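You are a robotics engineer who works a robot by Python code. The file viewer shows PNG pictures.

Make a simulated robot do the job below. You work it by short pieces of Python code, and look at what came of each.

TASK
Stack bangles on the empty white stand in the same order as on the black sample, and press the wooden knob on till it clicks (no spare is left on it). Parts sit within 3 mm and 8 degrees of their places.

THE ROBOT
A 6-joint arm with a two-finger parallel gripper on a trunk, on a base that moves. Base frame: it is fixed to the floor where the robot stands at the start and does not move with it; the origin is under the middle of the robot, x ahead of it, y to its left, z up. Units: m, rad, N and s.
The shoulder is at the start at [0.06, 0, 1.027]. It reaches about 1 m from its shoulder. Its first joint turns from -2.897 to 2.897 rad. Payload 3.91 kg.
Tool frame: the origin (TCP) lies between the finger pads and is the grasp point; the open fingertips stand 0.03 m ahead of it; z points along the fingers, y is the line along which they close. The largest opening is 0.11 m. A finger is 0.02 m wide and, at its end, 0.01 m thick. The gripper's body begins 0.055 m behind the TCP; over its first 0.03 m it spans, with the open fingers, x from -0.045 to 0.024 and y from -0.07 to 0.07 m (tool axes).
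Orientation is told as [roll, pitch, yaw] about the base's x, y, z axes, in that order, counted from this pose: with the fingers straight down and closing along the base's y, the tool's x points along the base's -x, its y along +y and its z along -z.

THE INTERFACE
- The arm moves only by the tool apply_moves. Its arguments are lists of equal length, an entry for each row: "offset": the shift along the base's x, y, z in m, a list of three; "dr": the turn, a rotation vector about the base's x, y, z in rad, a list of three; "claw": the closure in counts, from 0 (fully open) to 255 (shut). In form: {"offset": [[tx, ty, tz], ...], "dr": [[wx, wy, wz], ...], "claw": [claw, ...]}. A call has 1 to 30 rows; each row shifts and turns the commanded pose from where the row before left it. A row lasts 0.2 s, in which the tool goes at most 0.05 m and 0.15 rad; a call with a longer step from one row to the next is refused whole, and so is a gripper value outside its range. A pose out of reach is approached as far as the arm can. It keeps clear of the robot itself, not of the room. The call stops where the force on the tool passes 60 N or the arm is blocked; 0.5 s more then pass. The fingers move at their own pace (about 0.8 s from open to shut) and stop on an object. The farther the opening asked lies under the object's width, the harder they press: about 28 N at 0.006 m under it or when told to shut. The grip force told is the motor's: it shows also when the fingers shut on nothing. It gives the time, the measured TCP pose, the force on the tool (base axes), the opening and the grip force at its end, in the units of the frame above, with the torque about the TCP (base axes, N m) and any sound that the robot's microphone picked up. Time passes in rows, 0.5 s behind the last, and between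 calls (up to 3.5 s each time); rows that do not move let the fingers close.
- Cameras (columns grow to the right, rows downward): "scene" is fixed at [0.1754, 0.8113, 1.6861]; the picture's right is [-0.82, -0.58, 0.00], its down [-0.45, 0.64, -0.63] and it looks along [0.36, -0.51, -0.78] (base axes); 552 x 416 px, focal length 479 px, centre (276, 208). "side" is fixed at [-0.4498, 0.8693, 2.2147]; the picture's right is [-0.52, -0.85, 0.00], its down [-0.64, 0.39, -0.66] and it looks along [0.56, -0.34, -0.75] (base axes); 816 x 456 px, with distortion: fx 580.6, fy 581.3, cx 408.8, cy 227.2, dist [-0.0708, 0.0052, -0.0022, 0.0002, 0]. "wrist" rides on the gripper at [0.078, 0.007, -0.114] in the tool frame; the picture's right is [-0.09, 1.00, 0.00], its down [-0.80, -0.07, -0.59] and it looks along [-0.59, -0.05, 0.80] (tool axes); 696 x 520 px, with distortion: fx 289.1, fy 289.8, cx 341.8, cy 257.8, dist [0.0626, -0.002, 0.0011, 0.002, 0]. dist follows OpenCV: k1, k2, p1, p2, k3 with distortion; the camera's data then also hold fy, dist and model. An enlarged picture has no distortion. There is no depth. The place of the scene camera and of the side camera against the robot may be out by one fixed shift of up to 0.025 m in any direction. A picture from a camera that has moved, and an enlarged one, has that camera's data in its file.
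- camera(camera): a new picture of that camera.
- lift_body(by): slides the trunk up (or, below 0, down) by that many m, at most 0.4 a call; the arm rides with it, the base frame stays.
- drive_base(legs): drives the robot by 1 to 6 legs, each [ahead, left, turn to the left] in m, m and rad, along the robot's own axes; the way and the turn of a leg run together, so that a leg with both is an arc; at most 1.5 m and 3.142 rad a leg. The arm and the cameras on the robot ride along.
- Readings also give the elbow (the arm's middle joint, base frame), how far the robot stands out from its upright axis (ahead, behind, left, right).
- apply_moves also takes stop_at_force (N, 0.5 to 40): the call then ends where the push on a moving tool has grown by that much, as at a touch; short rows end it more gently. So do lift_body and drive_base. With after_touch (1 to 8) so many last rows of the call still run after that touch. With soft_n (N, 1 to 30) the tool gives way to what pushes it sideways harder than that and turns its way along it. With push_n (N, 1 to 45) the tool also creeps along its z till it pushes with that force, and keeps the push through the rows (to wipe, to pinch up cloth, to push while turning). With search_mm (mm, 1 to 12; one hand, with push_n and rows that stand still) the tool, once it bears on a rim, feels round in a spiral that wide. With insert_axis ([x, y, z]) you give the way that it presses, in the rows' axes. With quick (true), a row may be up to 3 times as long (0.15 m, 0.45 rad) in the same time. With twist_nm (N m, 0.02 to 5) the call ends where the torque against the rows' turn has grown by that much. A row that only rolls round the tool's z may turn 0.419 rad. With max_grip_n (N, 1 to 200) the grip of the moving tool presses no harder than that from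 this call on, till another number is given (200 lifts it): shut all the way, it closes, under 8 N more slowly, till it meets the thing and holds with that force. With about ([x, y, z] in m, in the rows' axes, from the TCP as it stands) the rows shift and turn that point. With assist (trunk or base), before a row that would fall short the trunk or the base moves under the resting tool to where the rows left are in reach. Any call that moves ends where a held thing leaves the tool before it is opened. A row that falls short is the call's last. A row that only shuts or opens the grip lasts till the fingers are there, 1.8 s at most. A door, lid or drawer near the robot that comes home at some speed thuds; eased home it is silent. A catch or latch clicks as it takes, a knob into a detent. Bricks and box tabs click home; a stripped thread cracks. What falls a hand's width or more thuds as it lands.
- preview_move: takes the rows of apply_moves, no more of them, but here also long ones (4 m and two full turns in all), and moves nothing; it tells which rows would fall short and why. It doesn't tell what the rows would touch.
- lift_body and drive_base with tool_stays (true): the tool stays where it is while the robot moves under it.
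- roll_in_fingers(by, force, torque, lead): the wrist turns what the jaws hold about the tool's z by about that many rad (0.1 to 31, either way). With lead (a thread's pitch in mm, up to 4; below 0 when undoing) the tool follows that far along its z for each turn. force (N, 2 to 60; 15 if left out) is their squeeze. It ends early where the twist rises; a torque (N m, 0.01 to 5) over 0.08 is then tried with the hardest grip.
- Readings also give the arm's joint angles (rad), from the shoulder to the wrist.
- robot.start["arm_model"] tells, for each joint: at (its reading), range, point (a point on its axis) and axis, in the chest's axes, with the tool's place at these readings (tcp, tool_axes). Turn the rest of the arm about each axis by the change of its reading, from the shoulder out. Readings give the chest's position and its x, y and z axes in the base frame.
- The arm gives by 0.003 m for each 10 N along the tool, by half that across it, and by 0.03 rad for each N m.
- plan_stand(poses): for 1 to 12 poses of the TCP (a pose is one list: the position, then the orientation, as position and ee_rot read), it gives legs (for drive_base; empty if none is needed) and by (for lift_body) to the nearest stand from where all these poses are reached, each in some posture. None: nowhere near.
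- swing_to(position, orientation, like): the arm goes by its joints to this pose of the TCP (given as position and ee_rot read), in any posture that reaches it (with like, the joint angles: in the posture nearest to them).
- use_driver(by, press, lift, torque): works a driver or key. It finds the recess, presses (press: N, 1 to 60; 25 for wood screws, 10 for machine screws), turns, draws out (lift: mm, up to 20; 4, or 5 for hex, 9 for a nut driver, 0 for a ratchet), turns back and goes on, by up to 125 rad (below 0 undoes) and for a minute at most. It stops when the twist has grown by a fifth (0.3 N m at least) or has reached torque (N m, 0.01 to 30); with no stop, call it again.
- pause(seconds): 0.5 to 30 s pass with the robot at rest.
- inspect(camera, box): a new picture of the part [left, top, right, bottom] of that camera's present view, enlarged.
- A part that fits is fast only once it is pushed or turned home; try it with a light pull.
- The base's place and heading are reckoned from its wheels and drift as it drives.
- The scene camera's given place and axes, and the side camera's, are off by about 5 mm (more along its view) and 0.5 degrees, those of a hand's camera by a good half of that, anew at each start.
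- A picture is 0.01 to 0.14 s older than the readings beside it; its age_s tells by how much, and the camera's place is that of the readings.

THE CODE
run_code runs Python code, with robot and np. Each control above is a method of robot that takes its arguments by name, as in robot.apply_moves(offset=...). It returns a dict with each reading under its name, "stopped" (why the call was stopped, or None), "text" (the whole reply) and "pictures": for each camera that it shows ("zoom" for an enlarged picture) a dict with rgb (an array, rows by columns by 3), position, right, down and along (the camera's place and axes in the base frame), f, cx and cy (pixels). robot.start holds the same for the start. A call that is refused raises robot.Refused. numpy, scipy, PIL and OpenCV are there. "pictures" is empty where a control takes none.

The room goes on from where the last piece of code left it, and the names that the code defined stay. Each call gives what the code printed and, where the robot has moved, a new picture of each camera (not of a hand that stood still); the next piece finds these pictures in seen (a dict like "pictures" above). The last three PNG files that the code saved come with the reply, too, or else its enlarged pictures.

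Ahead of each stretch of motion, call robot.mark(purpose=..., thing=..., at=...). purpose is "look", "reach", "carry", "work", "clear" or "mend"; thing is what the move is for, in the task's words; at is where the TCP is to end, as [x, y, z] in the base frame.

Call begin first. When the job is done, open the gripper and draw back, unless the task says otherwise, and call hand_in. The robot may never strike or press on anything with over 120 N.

Request:
begin()

```text
The code runs in /workdir/runs/start0.
time_s: 0.0
position: [0.4253, -0.1082, 1.1355]
ee_rot: [-0.002, -0.001, 0.0]
contact_force: [-0.4, 0.4, -0.3]
wrist_torque: [-0.01, -0.02, -0.02]
gripper_width: 0.1101
finger_force: 0.1
joint angles: [0.113, 0.187, 0.0, 1.576, 0.0, 1.379, -0.113]
elbow: [0.0894, -0.0012, 1.4591]
trunk travel left (down, up): [-0.442, 0.098]
robot x, y, heading: [0.0017, -0.0024, 0.001]
stands out: [0.471, 0.28, 0.28, 0.28]
chest position: [0.0002, -0.0003, 1.0278]
chest axes: [[1.0, 0.0, -0.0004], [0.0, 1.0, 0.0002], [0.0004, -0.0002, 1.0]]
at 0 s; pictures: scene, wrist, side
```

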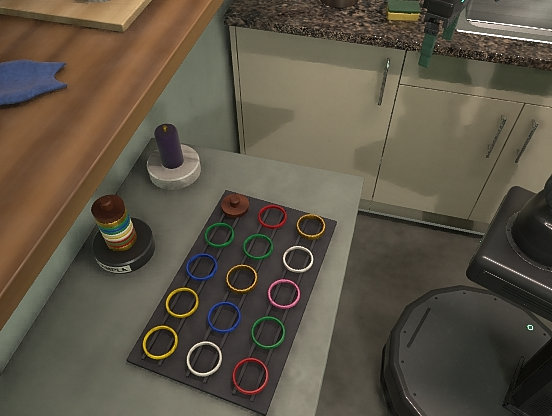

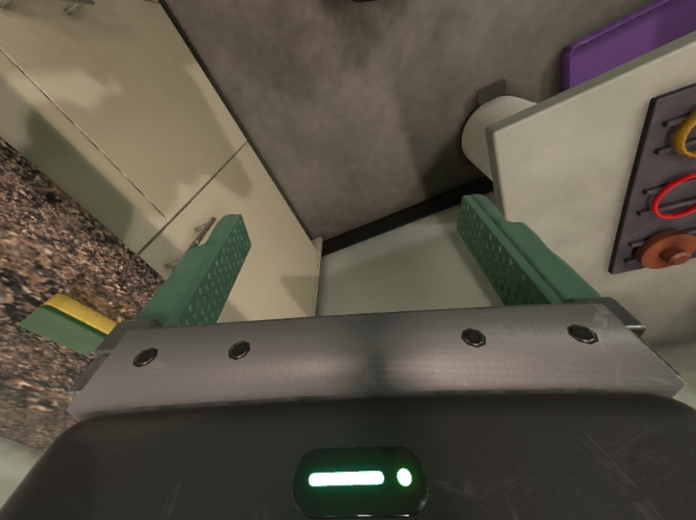

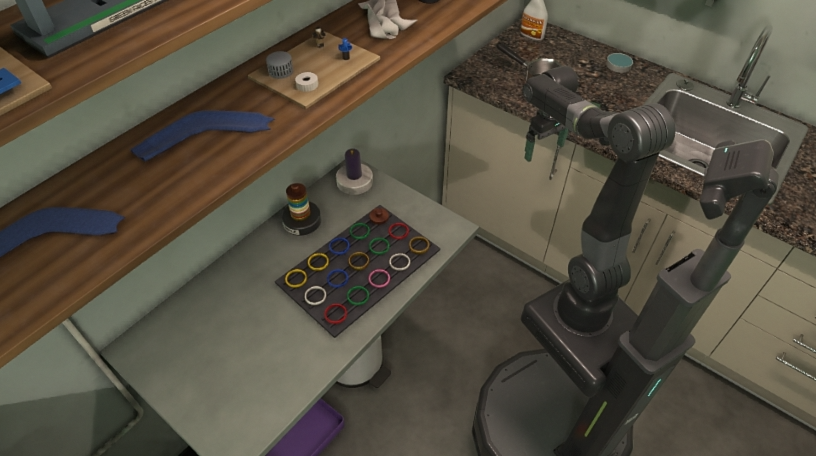

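```python
import numpy as np, cv2, os
from PIL import Image
print(os.getcwd())
print(robot.start.keys())
print(robot.start['arm_model'])
for k,v in robot.start['pictures'].items():
    print(k,{a:b for a,b in v.items() if a!='rgb'})
r1=robot.inspect(camera='scene',box=[80,185,172,280])
print(r1['text'])
r2=robot.inspect(camera='scene',box=[130,110,222,195])
r3=robot.inspect(camera='side',box=[260,170,340,245])
for r in (r1,r2,r3):
    z=r['pictures']['zoom']; print(z['rgb'].shape,{a:b for a,b in z.items() if a!='rgb'})
```

```text
/workdir/runs/start0
dict_keys(['stopped', 'text', 'time_s', 'position', 'ee_rot', 'contact_force', 'wrist_torque', 'gripper_width', 'finger_force', 'joint angles', 'elbow', 'trunk travel left (down, up)', 'robot x, y, heading', 'stands out', 'chest position', 'chest axes', 'pictures', 'arm_model'])
{'at': [0.11362, 0.18692, 0.0, 1.57656, 0.0, 1.37794, -0.11362], 'range': [[-2.86234, 2.86234], [-1.46608, 2.05949], [0.0, 0.0], [0.03491, 2.6529], [-2.86234, 2.86234], [-2.00713, 2.00713], [-3.00197, 3.00197]], 'point': [[0.0597, 0.0001, -0.1799], [0.0596, 0.0002, 0.0001], [0.0833, -0.0025, 0.1269], [0.09, -0.0032, 0.432], [0.1928, -0.015, 0.3609], [0.4242, -0.1069, 0.3141], [0.4242, -0.1069, 0.2441]], 'axis': [[0.0004, -0.0002, -1.0], [0.1133, 0.9936, -0.0001], [0.0, 0.0, 0.0], [0.1133, 0.9936, -0.0001], [0.9753, -0.1112, -0.1911], [0.1133, 0.9936, -0.0002], [0.0005, -0.0002, -1.0]], 'slides': [False, False, False, False, False, False, False], 'tcp': [0.4243, -0.1069, 0.1091], 'tool_axes': [[-1.0, 0.0, -0.0005], [0.0, 1.0, -0.0002], [0.0005, -0.0002, -1.0]]}
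scene {'position': array([0.1754, 0.8113, 1.6861]), 'right': array([-0.8165, -0.5773,  0.    ]), 'down': array([-0.4505,  0.6372, -0.6253]), 'along': array([ 0.361 , -0.5106, -0.7804]), 'f': 478.7, 'cx': 276.0, 'cy': 208.0, 'age_s': 0.103}
wrist {'position': array([ 0.3477, -0.1011,  1.2497]), 'right': array([ 8.750e-02,  9.961e-01, -8.000e-04]), 'down': array([ 0.8009, -0.0698,  0.5948]), 'along': array([ 0.5924, -0.0527, -0.8039]), 'f': 289.1, 'cx': 341.8, 'cy': 257.8, 'fy': 289.8, 'dist': array([ 0.0626, -0.002 ,  0.0011,  0.002 ,  0.    ]), 'model': 'radial', 'age_s': 0.031}
side {'position': array([-0.4498,  0.8693,  2.2147]), 'right': array([-0.5219, -0.853 ,  0.    ]), 'down': array([-0.6415,  0.3925, -0.6591]), 'along': array([ 0.5622, -0.344 , -0.752 ]), 'f': 580.6, 'cx': 408.8, 'cy': 227.2, 'fy': 581.3, 'dist': array([-0.0708,  0.0052, -0.0022,  0.0002,  0.    ]), 'model': 'radial', 'age_s': 0.072}
4.38 times; it has an f, cx and cy of its own
(416, 552, 3) {'position': array([0.1754, 0.8113, 1.6861]), 'right': array([-0.8165, -0.5773,  0.    ]), 'down': array([-0.4505,  0.6372, -0.6253]), 'along': array([ 0.361 , -0.5106, -0.7804]), 'f': 2096.1, 'cx': 932.8, 'cy': 100.7, 'age_s': 0.103}
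(416, 552, 3) {'position': array([0.1754, 0.8113, 1.6861]), 'right': array([-0.8165, -0.5773,  0.    ]), 'down': array([-0.4505,  0.6372, -0.6253]), 'along': array([ 0.361 , -0.5106, -0.7804]), 'f': 2342.8, 'cx': 765.4, 'cy': 479.6, 'age_s': 0.103}
(453, 816, 3) {'position': array([-0.4498,  0.8693,  2.2147]), 'right': array([-0.5219, -0.853 ,  0.    ]), 'down': array([-0.6415,  0.3925, -0.6591]), 'along': array([ 0.5622, -0.344 , -0.752 ]), 'f': 3489.9, 'cx': 1064.4, 'cy': 344.5, 'age_s': 0.072}
at 0 s; pictures: 002_zoom.png, 003_zoom.png, 004_zoom.png
```

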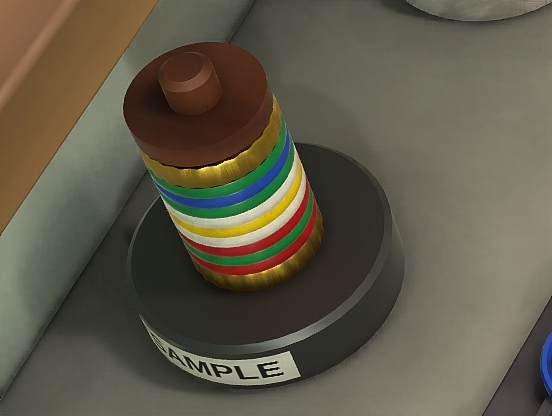

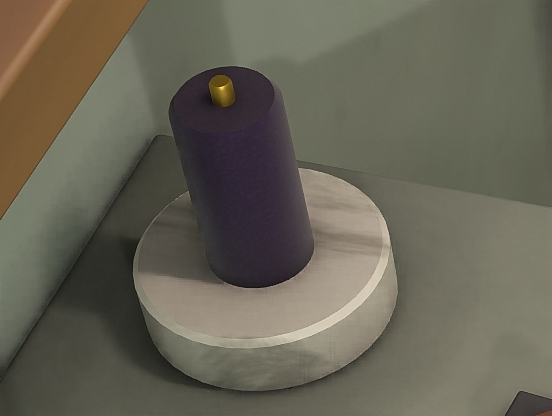

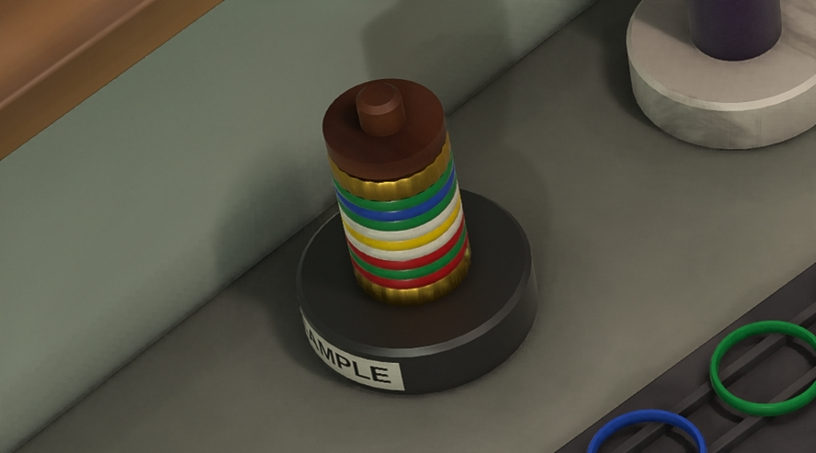

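```python
Z={}
def zoom(cam,box,name=None):
    r=robot.inspect(camera=cam,box=box); z=r['pictures']['zoom']
    if name: Z[name]=z
    return z
Z['sample_scene']=r1['pictures']['zoom'];Z['stand_scene']=r2['pictures']['zoom'];Z['sample_side']=r3['pictures']['zoom']
a=zoom('scene',[85,205,150,255],'sample2')
Image.fromarray(a['rgb']).resize((1104,832),Image.LANCZOS).save('a.png')
b=zoom('scene',[190,180,340,293],'tray1')
Image.fromarray(b['rgb']).resize((1104,832),Image.LANCZOS).save('b.png')
c=zoom('scene',[125,275,305,416],'tray2')
Image.fromarray(c['rgb']).resize((1104,832),Image.LANCZOS).save('c.png')
```

```text
at 0 s; pictures: a.png, b.png, c.png
```

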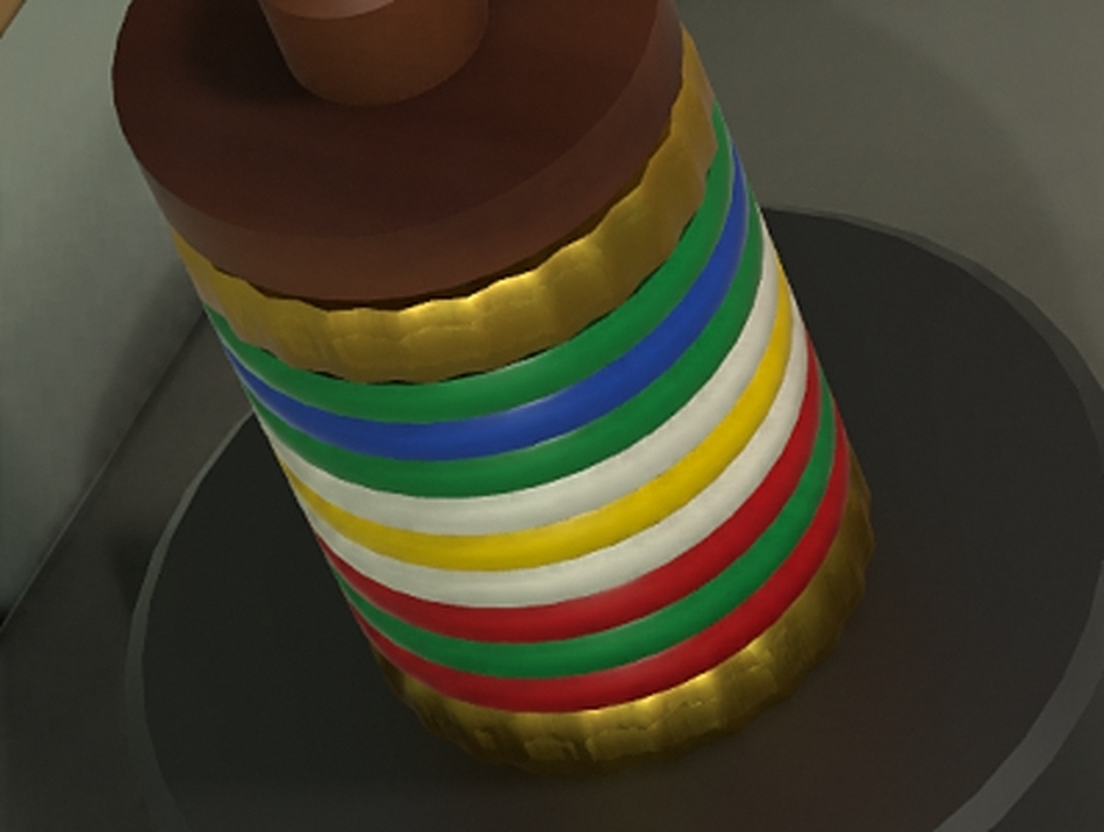

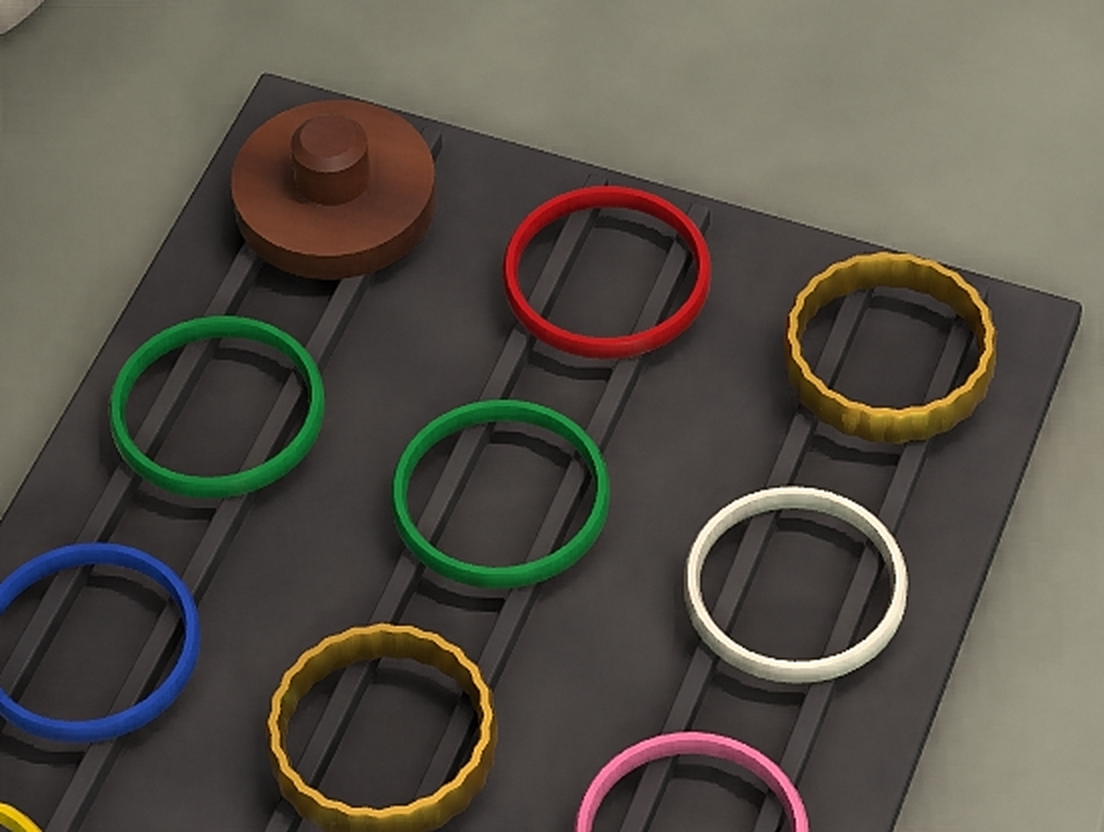

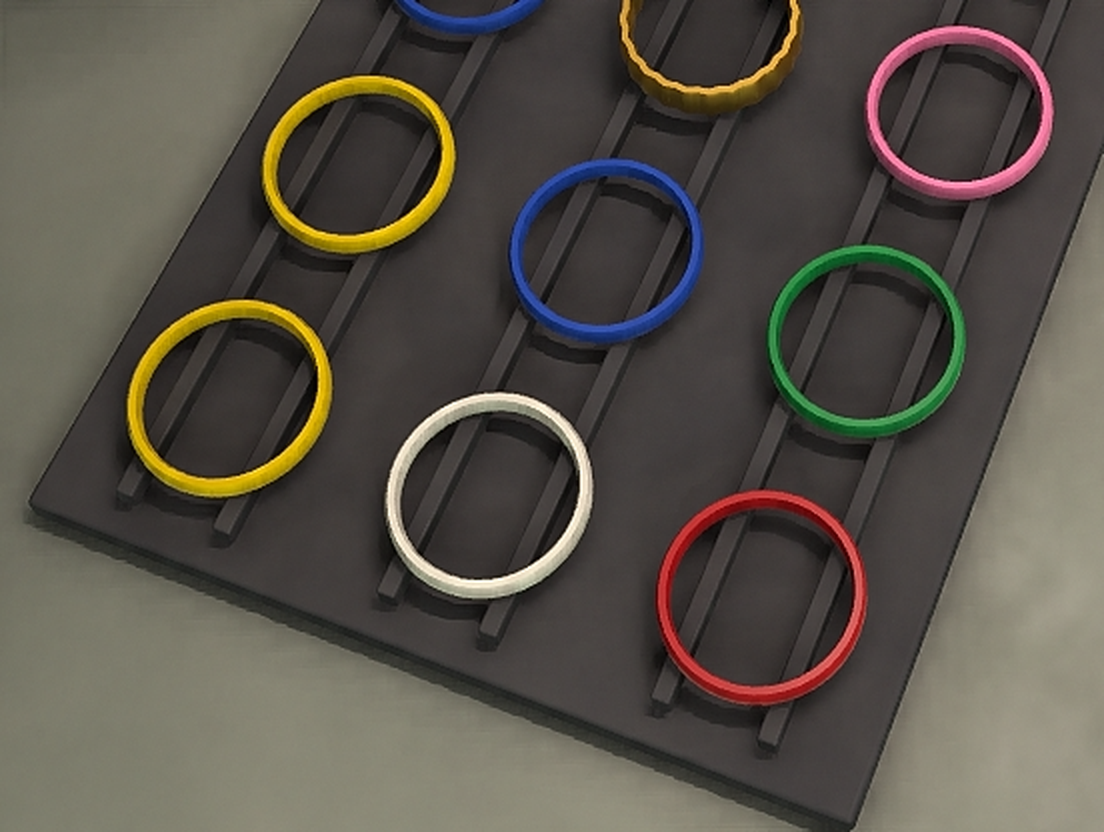

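```python
def camR(c): return np.array([c['right'],c['down'],c['along']],float)
def KD(c):
    K=np.array([[c['f'],0,c['cx']],[0,c.get('fy',c['f']),c['cy']],[0,0,1]],float)
    return K,np.array(c.get('dist',np.zeros(5)),float)
def ray(c,uv):
    K,D=KD(c); uv=np.array(uv,float).reshape(-1,1,2)
    n=cv2.undistortPoints(uv,K,D).reshape(-1,2)
    d=np.c_[n,np.ones(len(n))]@camR(c)
    d/=np.linalg.norm(d,axis=1,keepdims=True)
    return d
def proj(c,P):
    K,D=KD(c); P=np.array(P,float).reshape(-1,3)
    Q=(P-c['position'])@camR(c).T
    uv,_=cv2.projectPoints(Q,np.zeros(3),np.zeros(3),K,D)
    return uv.reshape(-1,2)
def onz(c,uv,z):
    d=ray(c,uv); t=(z-c['position'][2])/d[:,2]
    return c['position']+d*t[:,None]
def tri(obs):
    A=np.zeros((3,3));b=np.zeros(3);L=[]
    for c,uv in obs:
        d=ray(c,uv)[0];M=np.eye(3)-np.outer(d,d);A+=M;b+=M@c['position'];L.append((M,c['position']))
    p=np.linalg.solve(A,b)
    return p,[round(float(np.linalg.norm(M@(p-o))),4) for M,o in L]
np.set_printoptions(precision=4,suppress=True)
P0=robot.start['pictures']
sc,sd,wr=P0['scene'],P0['side'],P0['wrist']
a=zoom('side',[270,195,450,340],'tray_side')
Image.fromarray(a['rgb']).resize((1632,906),Image.LANCZOS).save('a.png')
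b=zoom('side',[315,135,395,200],'stand_side')
Image.fromarray(b['rgb']).save('b.png')
c=zoom('wrist',[560,70,696,290],'tray_wrist')
Image.fromarray(c['rgb']).save('c.png')
print(a['rgb'].shape,b['rgb'].shape,c['rgb'].shape)
```

```text
(453, 816, 3) (453, 816, 3) (517, 696, 3)
at 0 s; pictures: a.png, b.png, c.png
```

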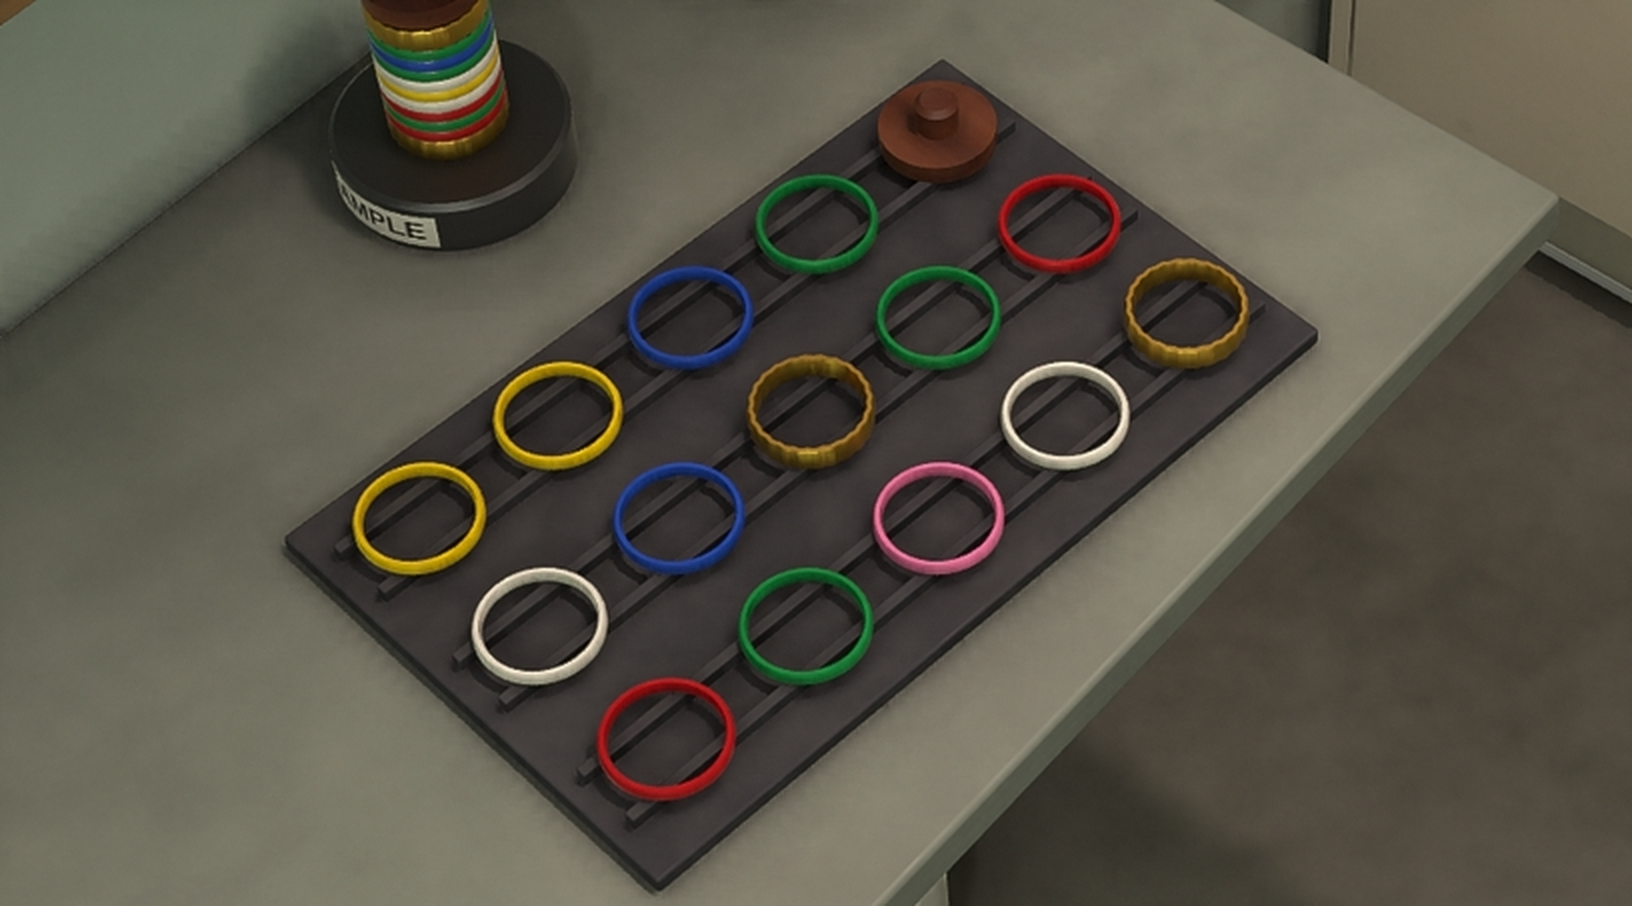

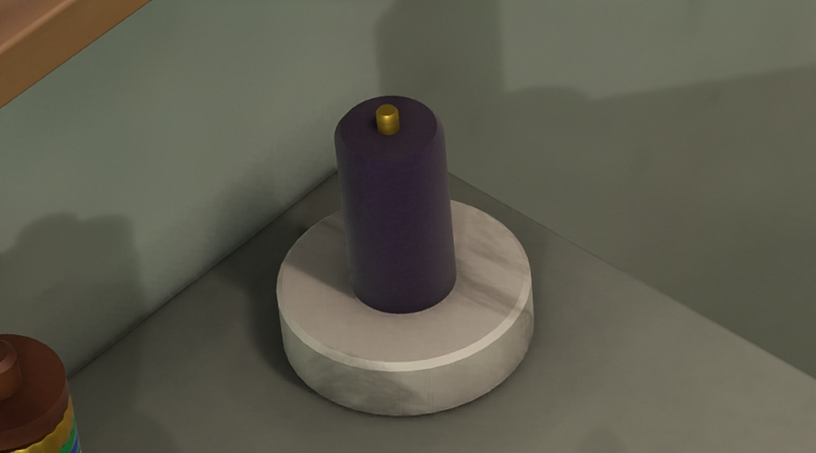

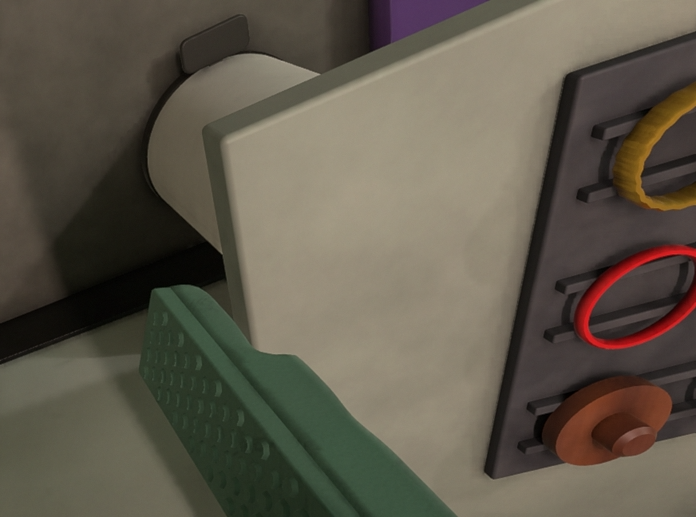

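```python
T1,T2,TS,TW=Z['tray1'],Z['tray2'],Z['tray_side'],Z['tray_wrist']
def h(u,v): return ((u+.5)/2-.5,(v+.5)/2-.5)
pts={
'knobtop':[(T1,h(329,137)),(TS,h(936,102)),(TW,(636,443))],
'red1':[(T1,h(607,271)),(TS,h(1060,223)),(TW,(643,298))],
'gold1':[(T1,h(890,347)),(TS,h(1187,312))],
'green1':[(T1,h(217,407)),(TS,h(817,224))],
'green2':[(T1,h(501,494)),(TS,h(938,317))],
'white1':[(T1,h(796,584)),(TS,h(1065,416))],
'blue1':[(T1,h(88,642)),(TS,h(691,317))],
'gold2':[(T1,h(382,731)),(TS,h(811,411))],
'pink':[(T2,h(959,112)),(TS,h(938,518))],
'yellow1':[(T2,h(358,163)),(TS,h(558,416))],
'blue2':[(T2,h(606,251)),(TS,h(679,517))],
'green3':[(T2,h(866,341)),(TS,h(806,626))],
'yellow2':[(T2,h(229,398)),(TS,h(419,518))],
'white2':[(T2,h(489,496)),(TS,h(539,626))],
'red2':[(T2,h(762,597)),(TS,h(666,738))],
'c1':[(T1,h(263,73)),(TS,h(942,60)),(TW,(492,477))],
'c2':[(T1,h(1081,303)),(TS,h(1317,330)),(TW,(575,74))],
'c3':[(T2,h(29,500)),(TS,h(285,540))],
'c4':[(T2,h(853,822)),(TS,h(659,882))],
'pin':[(Z['stand_scene'],(220,82)),(Z['stand_side'],(387,110))],
'sampletop':[(Z['sample_scene'],(182,67)),(Z['sample_side'],(378,97))],
'tablecorner':[(sc,(363,177)),(TS,h(1557,197)),(TW,(222,137))],
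}
E={}
for k,o in pts.items():
    p,r=tri(o[:2]);E[k]=p
    s=f'{k} {p} {r}'
    if len(o)>2: s+=f'  3view {tri(o)}  sc+w {tri([o[0],o[2]])}  sd+w {tri(o[1:])}'
    print(s)
```

```text
knobtop [0.6357 0.316  0.8931] [0.0066, 0.0066]  3view (array([0.627 , 0.3248, 0.9126]), [0.0097, 0.0062, 0.008])  sc+w (array([0.6292, 0.3296, 0.9103]), [0.0078, 0.0078])  sd+w (array([0.6265, 0.3198, 0.9188]), [0.0042, 0.0042])
red1 [0.5479 0.2975 0.8758] [0.0073, 0.0073]  3view (array([0.5444, 0.304 , 0.8897]), [0.01, 0.0069, 0.0083])  sc+w (array([0.5464, 0.3094, 0.8869]), [0.008, 0.008])  sd+w (array([0.5449, 0.2989, 0.8961]), [0.0047, 0.0047])
gold1 [0.4626 0.2779 0.8833] [0.0072, 0.0072]
green1 [0.6099 0.3999 0.8753] [0.0077, 0.0077]
green2 [0.5235 0.3807 0.8815] [0.0075, 0.0075]
white1 [0.4394 0.3602 0.8843] [0.0069, 0.0069]
blue1 [0.5837 0.4827 0.8838] [0.0081, 0.0081]
gold2 [0.5004 0.462  0.8894] [0.0075, 0.0075]
pink [0.4165 0.4417 0.8895] [0.0072, 0.0072]
yellow1 [0.5583 0.5647 0.8917] [0.0079, 0.0079]
blue2 [0.4752 0.544  0.8947] [0.0081, 0.0081]
green3 [0.3935 0.5223 0.8943] [0.0074, 0.0074]
yellow2 [0.5297 0.6464 0.9056] [0.008, 0.008]
white2 [0.4503 0.6248 0.903 ] [0.0076, 0.0076]
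red2 [0.3698 0.603  0.9023] [0.0074, 0.0074]
c1 [0.6931 0.2816 0.852 ] [0.0071, 0.0071]  3view (array([0.6807, 0.2928, 0.8755]), [0.0102, 0.0067, 0.0075])  sc+w (array([0.6833, 0.2976, 0.8725]), [0.0078, 0.0078])  sd+w (array([0.6792, 0.2877, 0.8829]), [0.0037, 0.0037])
c2 [0.4303 0.2241 0.8698] [0.0067, 0.0067]  3view (array([0.4319, 0.2269, 0.8747]), [0.0088, 0.0063, 0.0072])  sc+w (array([0.4328, 0.2315, 0.8714]), [0.0069, 0.0069])  sd+w (array([0.4337, 0.2229, 0.8803]), [0.0042, 0.0042])
c3 [0.5579 0.7005 0.8968] [0.0073, 0.0073]
c4 [0.3156 0.6346 0.891 ] [0.0069, 0.0069]
pin [0.8604 0.2837 0.9582] [0.0058, 0.0058]
sampletop [0.7935 0.5151 0.9731] [0.0064, 0.0064]
tablecorner [0.4526 0.0626 0.8499] [0.0056, 0.0056]  3view (array([0.4497, 0.0726, 0.8634]), [0.0074, 0.0069, 0.007])  sc+w (array([0.4515, 0.0766, 0.8599]), [0.0058, 0.0058])  sd+w (array([0.4496, 0.0701, 0.8709]), [0.005, 0.005])
at 0 s; pictures: none, as the robot has not moved
```

```python
a=zoom('side',[480,30,640,190],'grip_side')
Image.fromarray(a['rgb']).resize((1632,906),Image.LANCZOS).save('a.png')
b=zoom('scene',[385,0,485,80],'grip_scene')
Image.fromarray(b['rgb']).resize((1104,832),Image.LANCZOS).save('b.png')
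Image.fromarray(sc['rgb']).resize((1104,832),Image.LANCZOS).save('c.png')
for c in (a,b):
    print(proj(c,[[0.4253,-0.1082+0.06,1.1055],[0.4253,-0.1082-0.06,1.1055]])*2)
```

```text
[[604.5479 737.4133]
 [784.8548 656.3946]]
[[379.2154 656.746 ]
 [622.7842 380.3879]]
at 0 s; pictures: a.png, b.png, c.png
```

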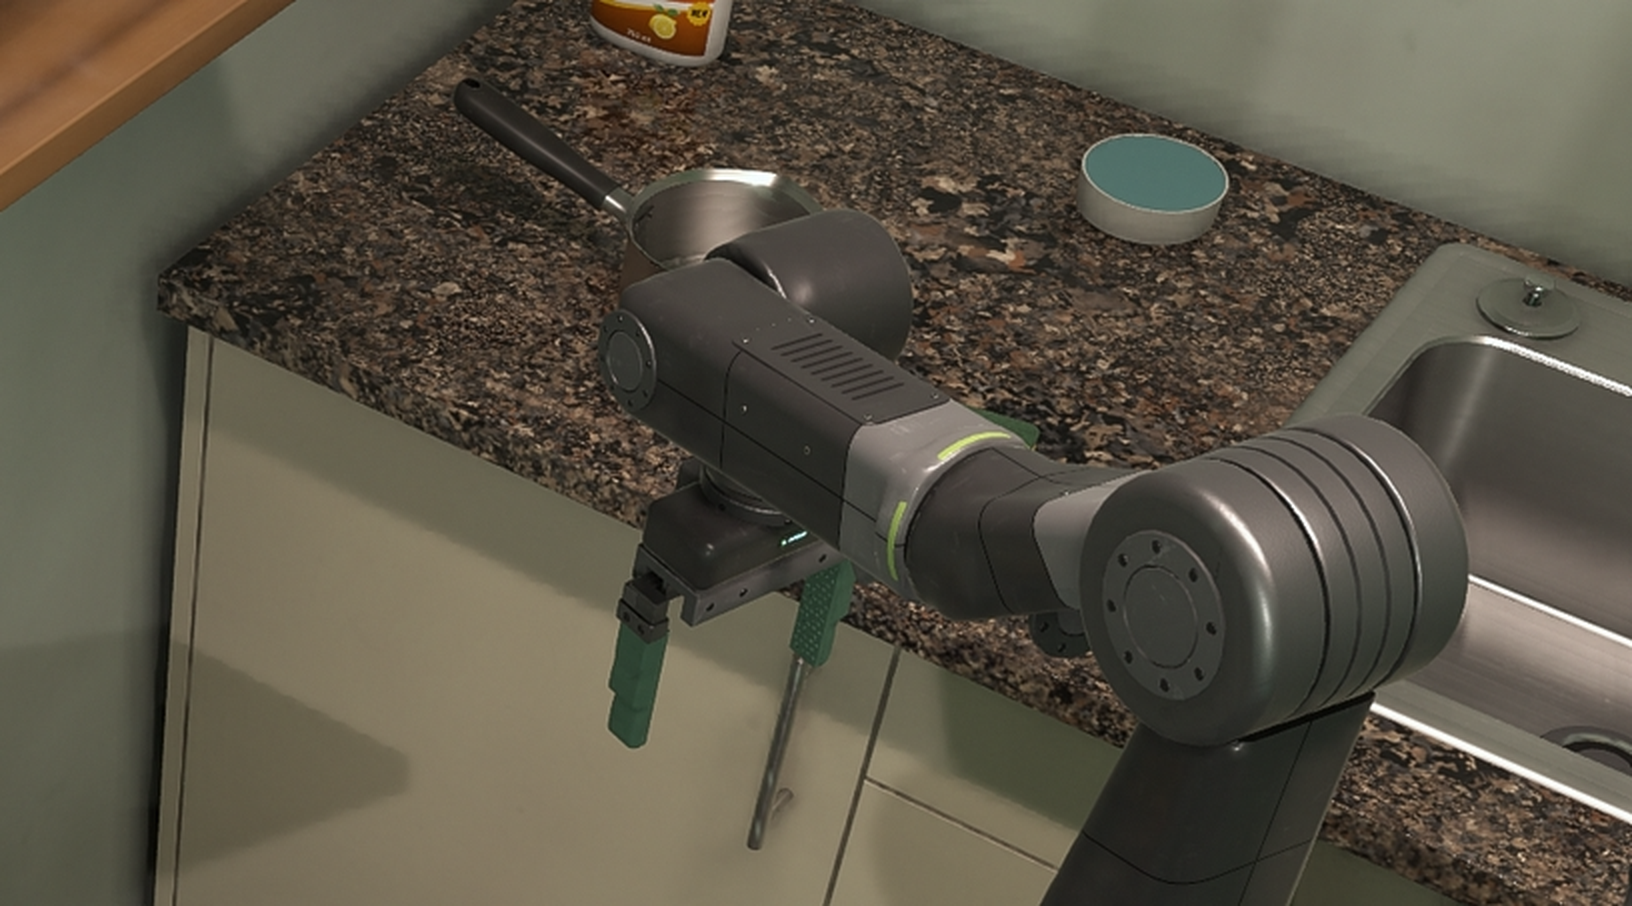

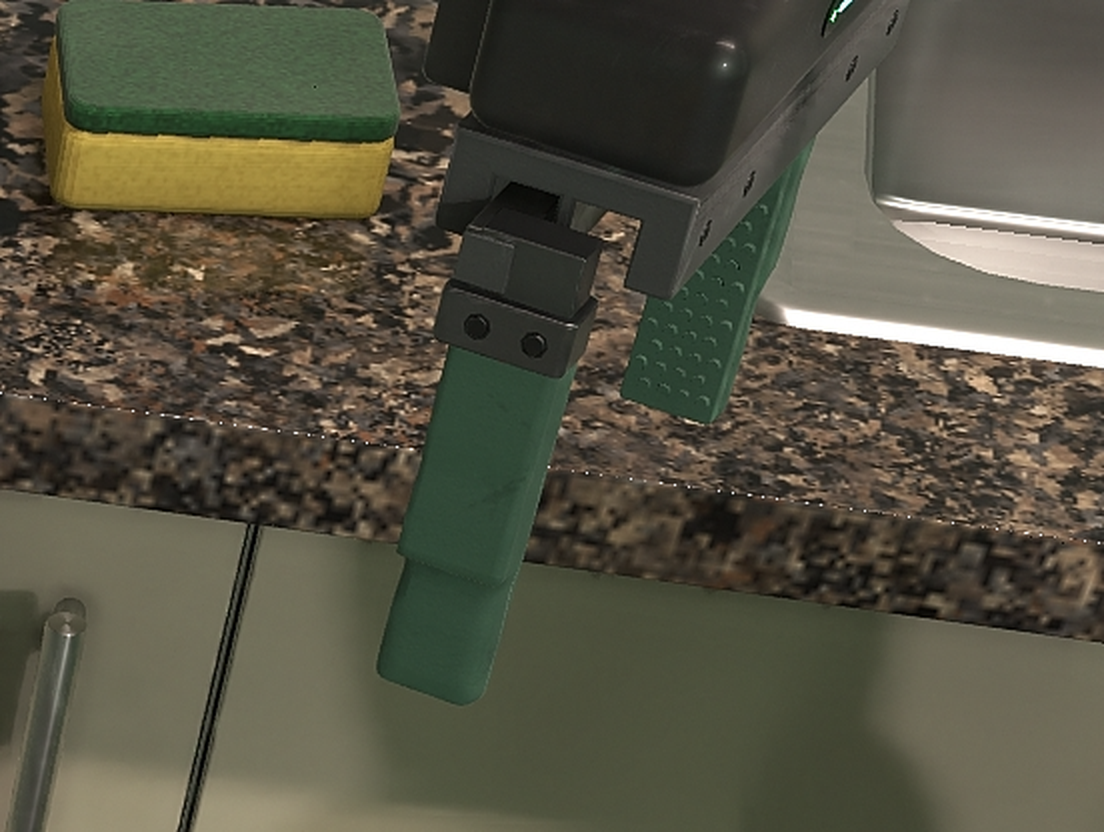

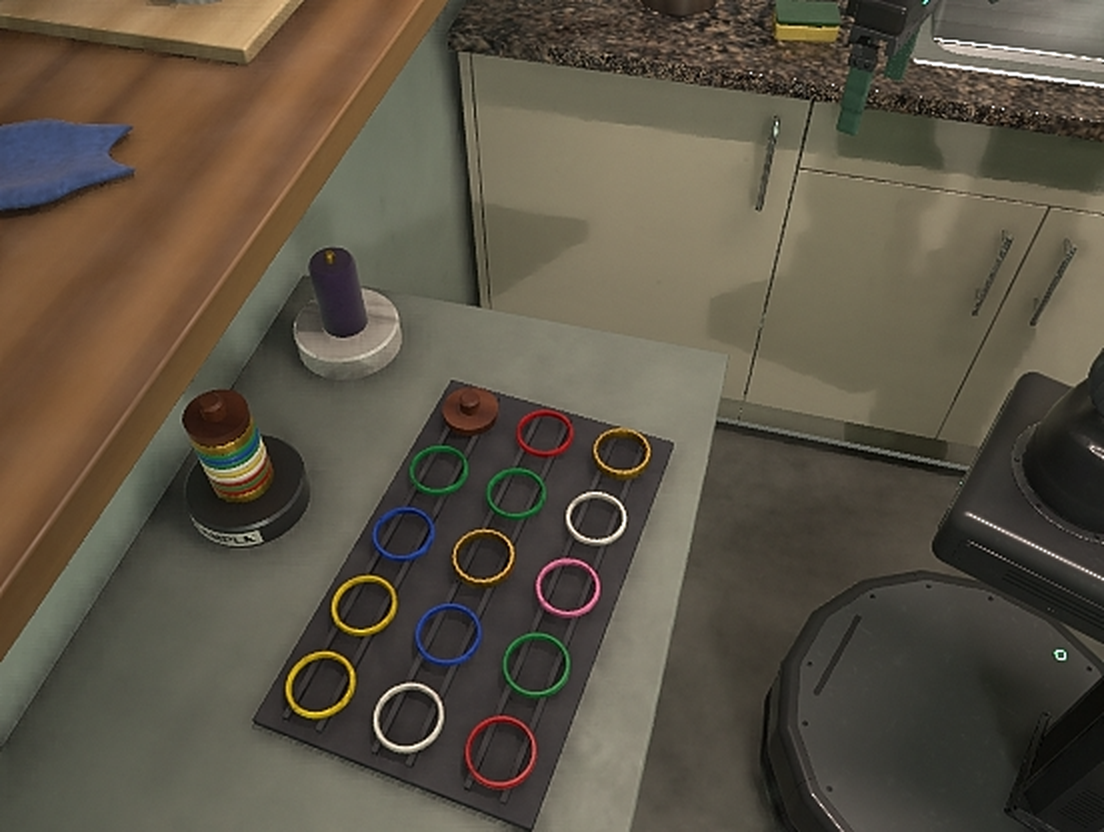

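```python
from scipy.optimize import least_squares
from scipy.spatial.transform import Rotation as Rot
def kind(c):
    if np.allclose(c['position'],sc['position'],atol=1e-3): return 'scene'
    if np.allclose(c['position'],sd['position'],atol=1e-3): return 'side'
    return 'wrist'
def adj(c,x):
    # x: 6 numbers: shift and turn in the camera's own axes
    R=camR(c); U,_,V=np.linalg.svd(R); R=U@V
    R2=Rot.from_rotvec(x[3:6]).as_matrix()@R
    o=dict(c); o['position']=c['position']+x[:3]@R; o['right'],o['down'],o['along']=R2
    return o
GS,GC=Z['grip_side'],Z['grip_scene']
sh=zoom('side',[230,50,390,140],'shelf_side')
Image.fromarray(sh['rgb']).save('a.png')
pts2=dict(pts)
pts2['counter']=[(sc,h(448,38)),(GS,h(160,275))]
pts2['handle']=[(sc,h(759,209)),(GS,h(754,847))]
pts2['drawer']=[(sc,h(801,168)),(GS,h(866,778))]
pts2['backcorner']=[(Z['stand_scene'],(157,135))]
pts2.pop('backcorner')
known=[(GC,h(425,690),[0.4253,-0.1082+0.0645,1.106]),(GC,h(668,411),[0.4253,-0.1082-0.055,1.1055]),
       (GS,h(621,740),[0.4253,-0.1082+0.0645,1.106]),(GS,h(805,658),[0.4253,-0.1082-0.055,1.1055])]
names=list(pts2)
thin=['red1','green1','green2','white1','blue1','pink','yellow1','blue2','green3','yellow2','white2','red2']
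def unpack(x):
    return {'scene':x[0:6],'side':x[6:12],'wrist':x[12:18]},x[18:21],{n:x[21+3*i:24+3*i] for i,n in enumerate(names)}
def res(x):
    C,S,Pt=unpack(x); r=[]
    for n in names:
        for c,uv in pts2[n]:
            sig=0.0006 if c['f']>1000 else 0.002
            if n in('tablecorner','counter'): sig=0.004
            r+=list((proj(adj(c,C[kind(c)]),Pt[n])[0]-uv)/c['f']/sig)
    for c,uv,P in known: r+=list((proj(adj(c,C[kind(c)]),P)[0]-uv)/c['f']/0.001)
    for k,c in (('scene',sc),('side',sd)):
        r+=list((C[k][:3]-camR(c)@S)/np.array([.004,.004,.008]))+list(C[k][3:]/0.007)
    r+=list(C['wrist'][:3]/0.003)+list(C['wrist'][3:]/0.004)+list(S/0.015)
    z=np.array([Pt[n][2] for n in thin]); r+=list((z-z.mean())/0.0003)
    z=np.array([Pt[n][2] for n in('c1','c2','c3','c4')]); r+=list((z-z.mean())/0.0005)
    return np.array(r)
x0=np.r_[np.zeros(21),np.concatenate([tri(pts2[n])[0] for n in names])]
s=least_squares(res,x0,x_scale=0.01)
C,S,Pt=unpack(s.x); print(s.cost,len(s.fun)-len(x0),C,S)
cov=np.linalg.inv(s.jac.T@s.jac); sg=np.sqrt(np.diag(cov))
for i,n in enumerate(names): print(n,Pt[n],sg[21+3*i:24+3*i])
```

```text
8.784956771103897 59 {'scene': array([-0.0055, -0.0064,  0.0096, -0.003 ,  0.0036, -0.0048]), 'side': array([-0.0012, -0.0057,  0.0024,  0.0035,  0.0065, -0.0007]), 'wrist': array([ 0.0016, -0.0011,  0.0035, -0.0017,  0.0018,  0.0022])} [ 0.0081 -0.0034 -0.0004]
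knobtop [0.6349 0.3281 0.9103] [0.0026 0.0033 0.0029]
red1 [0.5524 0.3073 0.8871] [0.0022 0.0032 0.0029]
gold1 [0.471  0.2846 0.8882] [0.0023 0.0036 0.0041]
green1 [0.6132 0.4083 0.8871] [0.0027 0.0038 0.003 ]
green2 [0.5313 0.3865 0.8871] [0.0023 0.0037 0.003 ]
white1 [0.4494 0.3648 0.8871] [0.002  0.0035 0.0029]
blue1 [0.5927 0.4869 0.8871] [0.0028 0.0043 0.003 ]
gold2 [0.5114 0.465  0.8897] [0.003  0.0044 0.0047]
pink [0.4289 0.4437 0.8871] [0.0022 0.004  0.003 ]
yellow1 [0.5726 0.5661 0.8871] [0.003  0.0048 0.003 ]
blue2 [0.4904 0.5447 0.8871] [0.0026 0.0046 0.003 ]
green3 [0.4081 0.5229 0.8871] [0.0025 0.0045 0.003 ]
yellow2 [0.5519 0.6454 0.8871] [0.0031 0.0053 0.003 ]
white2 [0.4695 0.6239 0.8871] [0.0029 0.0051 0.003 ]
red2 [0.3874 0.6019 0.8871] [0.0027 0.005  0.003 ]
c1 [0.6891 0.2963 0.8726] [0.0029 0.0033 0.003 ]
c2 [0.4396 0.2296 0.8725] [0.0017 0.0028 0.0029]
c3 [0.5845 0.6994 0.8725] [0.0035 0.0057 0.003 ]
c4 [0.3336 0.6332 0.8726] [0.0029 0.0052 0.003 ]
pin [0.8306 0.3108 0.9984] [0.0058 0.0045 0.0054]
sampletop [0.7649 0.5322 1.0158] [0.0071 0.0053 0.0074]
tablecorner [0.4569 0.0759 0.8608] [0.0024 0.003  0.0049]
counter [ 1.1341 -0.2446  0.8896] [0.0328 0.0315 0.0273]
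handle [ 0.6337 -0.4076  0.6711] [0.007  0.0093 0.0101]
drawer [ 0.5978 -0.458   0.7387] [0.0063 0.0091 0.0089]
at 0 s; pictures: a.png
```

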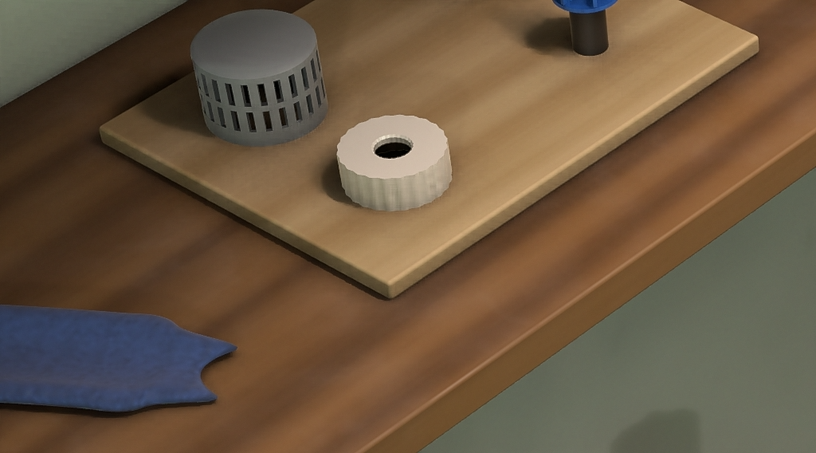

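```python
def A(c): return adj(c,C[kind(c)])
SH=Z['shelf_side']
print('board',tri([(A(sc),h(246,62)),(A(SH),(390,297))]))
print('cloth',tri([(A(sc),h(132,126)),(A(SH),(236,348))]),tri([(A(sc),h(134,172)),(A(SH),(216,399))]))
zs=tri([(A(sc),h(246,62)),(A(SH),(390,297))])[0][2]
print('top edge scene',onz(A(sc),[h(0,592),h(422,0)],zs))
print('top edge side',onz(A(SH),[(362,452),(815,132)],zs))
for dz in (0.025,0.03,0.035,0.04):
    print('bot',dz,onz(A(sc),[h(0,660),h(452,0)],zs-dz).ravel(),onz(A(SH),[(420,452),(815,168)],zs-dz).ravel())
zt=0.864
print('table back',onz(A(Z['stand_scene']),[(157,135)],zt),onz(A(sc),[h(0,750)],zt),'front',onz(A(sc),[h(726,354),h(632,831)],zt))
SS,SD=A(Z['stand_scene']),A(Z['stand_side'])
def circ(c,r,n=90):
    t=np.linspace(0,2*np.pi,n); return np.c_[c[0]+r*np.cos(t),c[1]+r*np.sin(t),np.full(n,c[2])]
def draw(c,curves,scale=2,col=(0,255,255)):
    im=cv2.resize(c['rgb'],None,fx=scale,fy=scale,interpolation=cv2.INTER_CUBIC).copy()
    for P in curves:
        uv=(proj(c,P)+.5)*scale-.5
        for p in uv:
            if np.all(np.abs(p)<5000): cv2.circle(im,(int(round(p[0])),int(round(p[1]))),1,col,-1)
    return im
p=Pt['pin']
cur=[circ(p,0.005,20),circ(p-[0,0,0.012],0.021),circ(p-[0,0,0.02],0.025),circ([p[0],p[1],0.896],0.025),circ([p[0],p[1],0.896],0.06),circ([p[0],p[1],0.864],0.063)]
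Image.fromarray(draw(SS,cur)).save('a.png');Image.fromarray(draw(SD,cur)).save('b.png')
cur=[]
for n in thin: cur+=[circ(Pt[n]+[0,0,0.0035],0.028,60),circ(Pt[n],0.032,60)]
Image.fromarray(draw(A(T1),cur)).save('c.png')
```

```text
board (array([0.5875, 0.5201, 1.4062]), [0.0007, 0.0007])
cloth (array([0.5841, 0.5963, 1.4109]), [0.0007, 0.0007]) (array([0.5621, 0.6158, 1.4054]), [0.0005, 0.0005])
top edge scene [[0.4209 0.7866 1.4062]
 [0.5536 0.4167 1.4062]]
top edge side [[0.4937 0.5758 1.4062]
 [0.5964 0.2897 1.4062]]
bot 0.025 [0.4197 0.8005 1.3812 0.5714 0.3709 1.3812] [0.5091 0.5448 1.3812 0.6021 0.2873 1.3812]
bot 0.03 [0.4236 0.8004 1.3762 0.5778 0.3637 1.3762] [0.5148 0.5429 1.3762 0.6084 0.2838 1.3762]
bot 0.035 [0.4274 0.8003 1.3712 0.5842 0.3565 1.3712] [0.5205 0.5409 1.3712 0.6146 0.2803 1.3712]
bot 0.04 [0.4313 0.8002 1.3662 0.5906 0.3493 1.3662] [0.5262 0.539  1.3662 0.6209 0.2768 1.3662]
table back [[0.9552 0.2618 0.864 ]] [[0.7479 0.8421 0.864 ]] front [[0.4592 0.0778 0.864 ]
 [0.2677 0.5859 0.864 ]]
at 0 s; pictures: a.png, b.png, c.png
```

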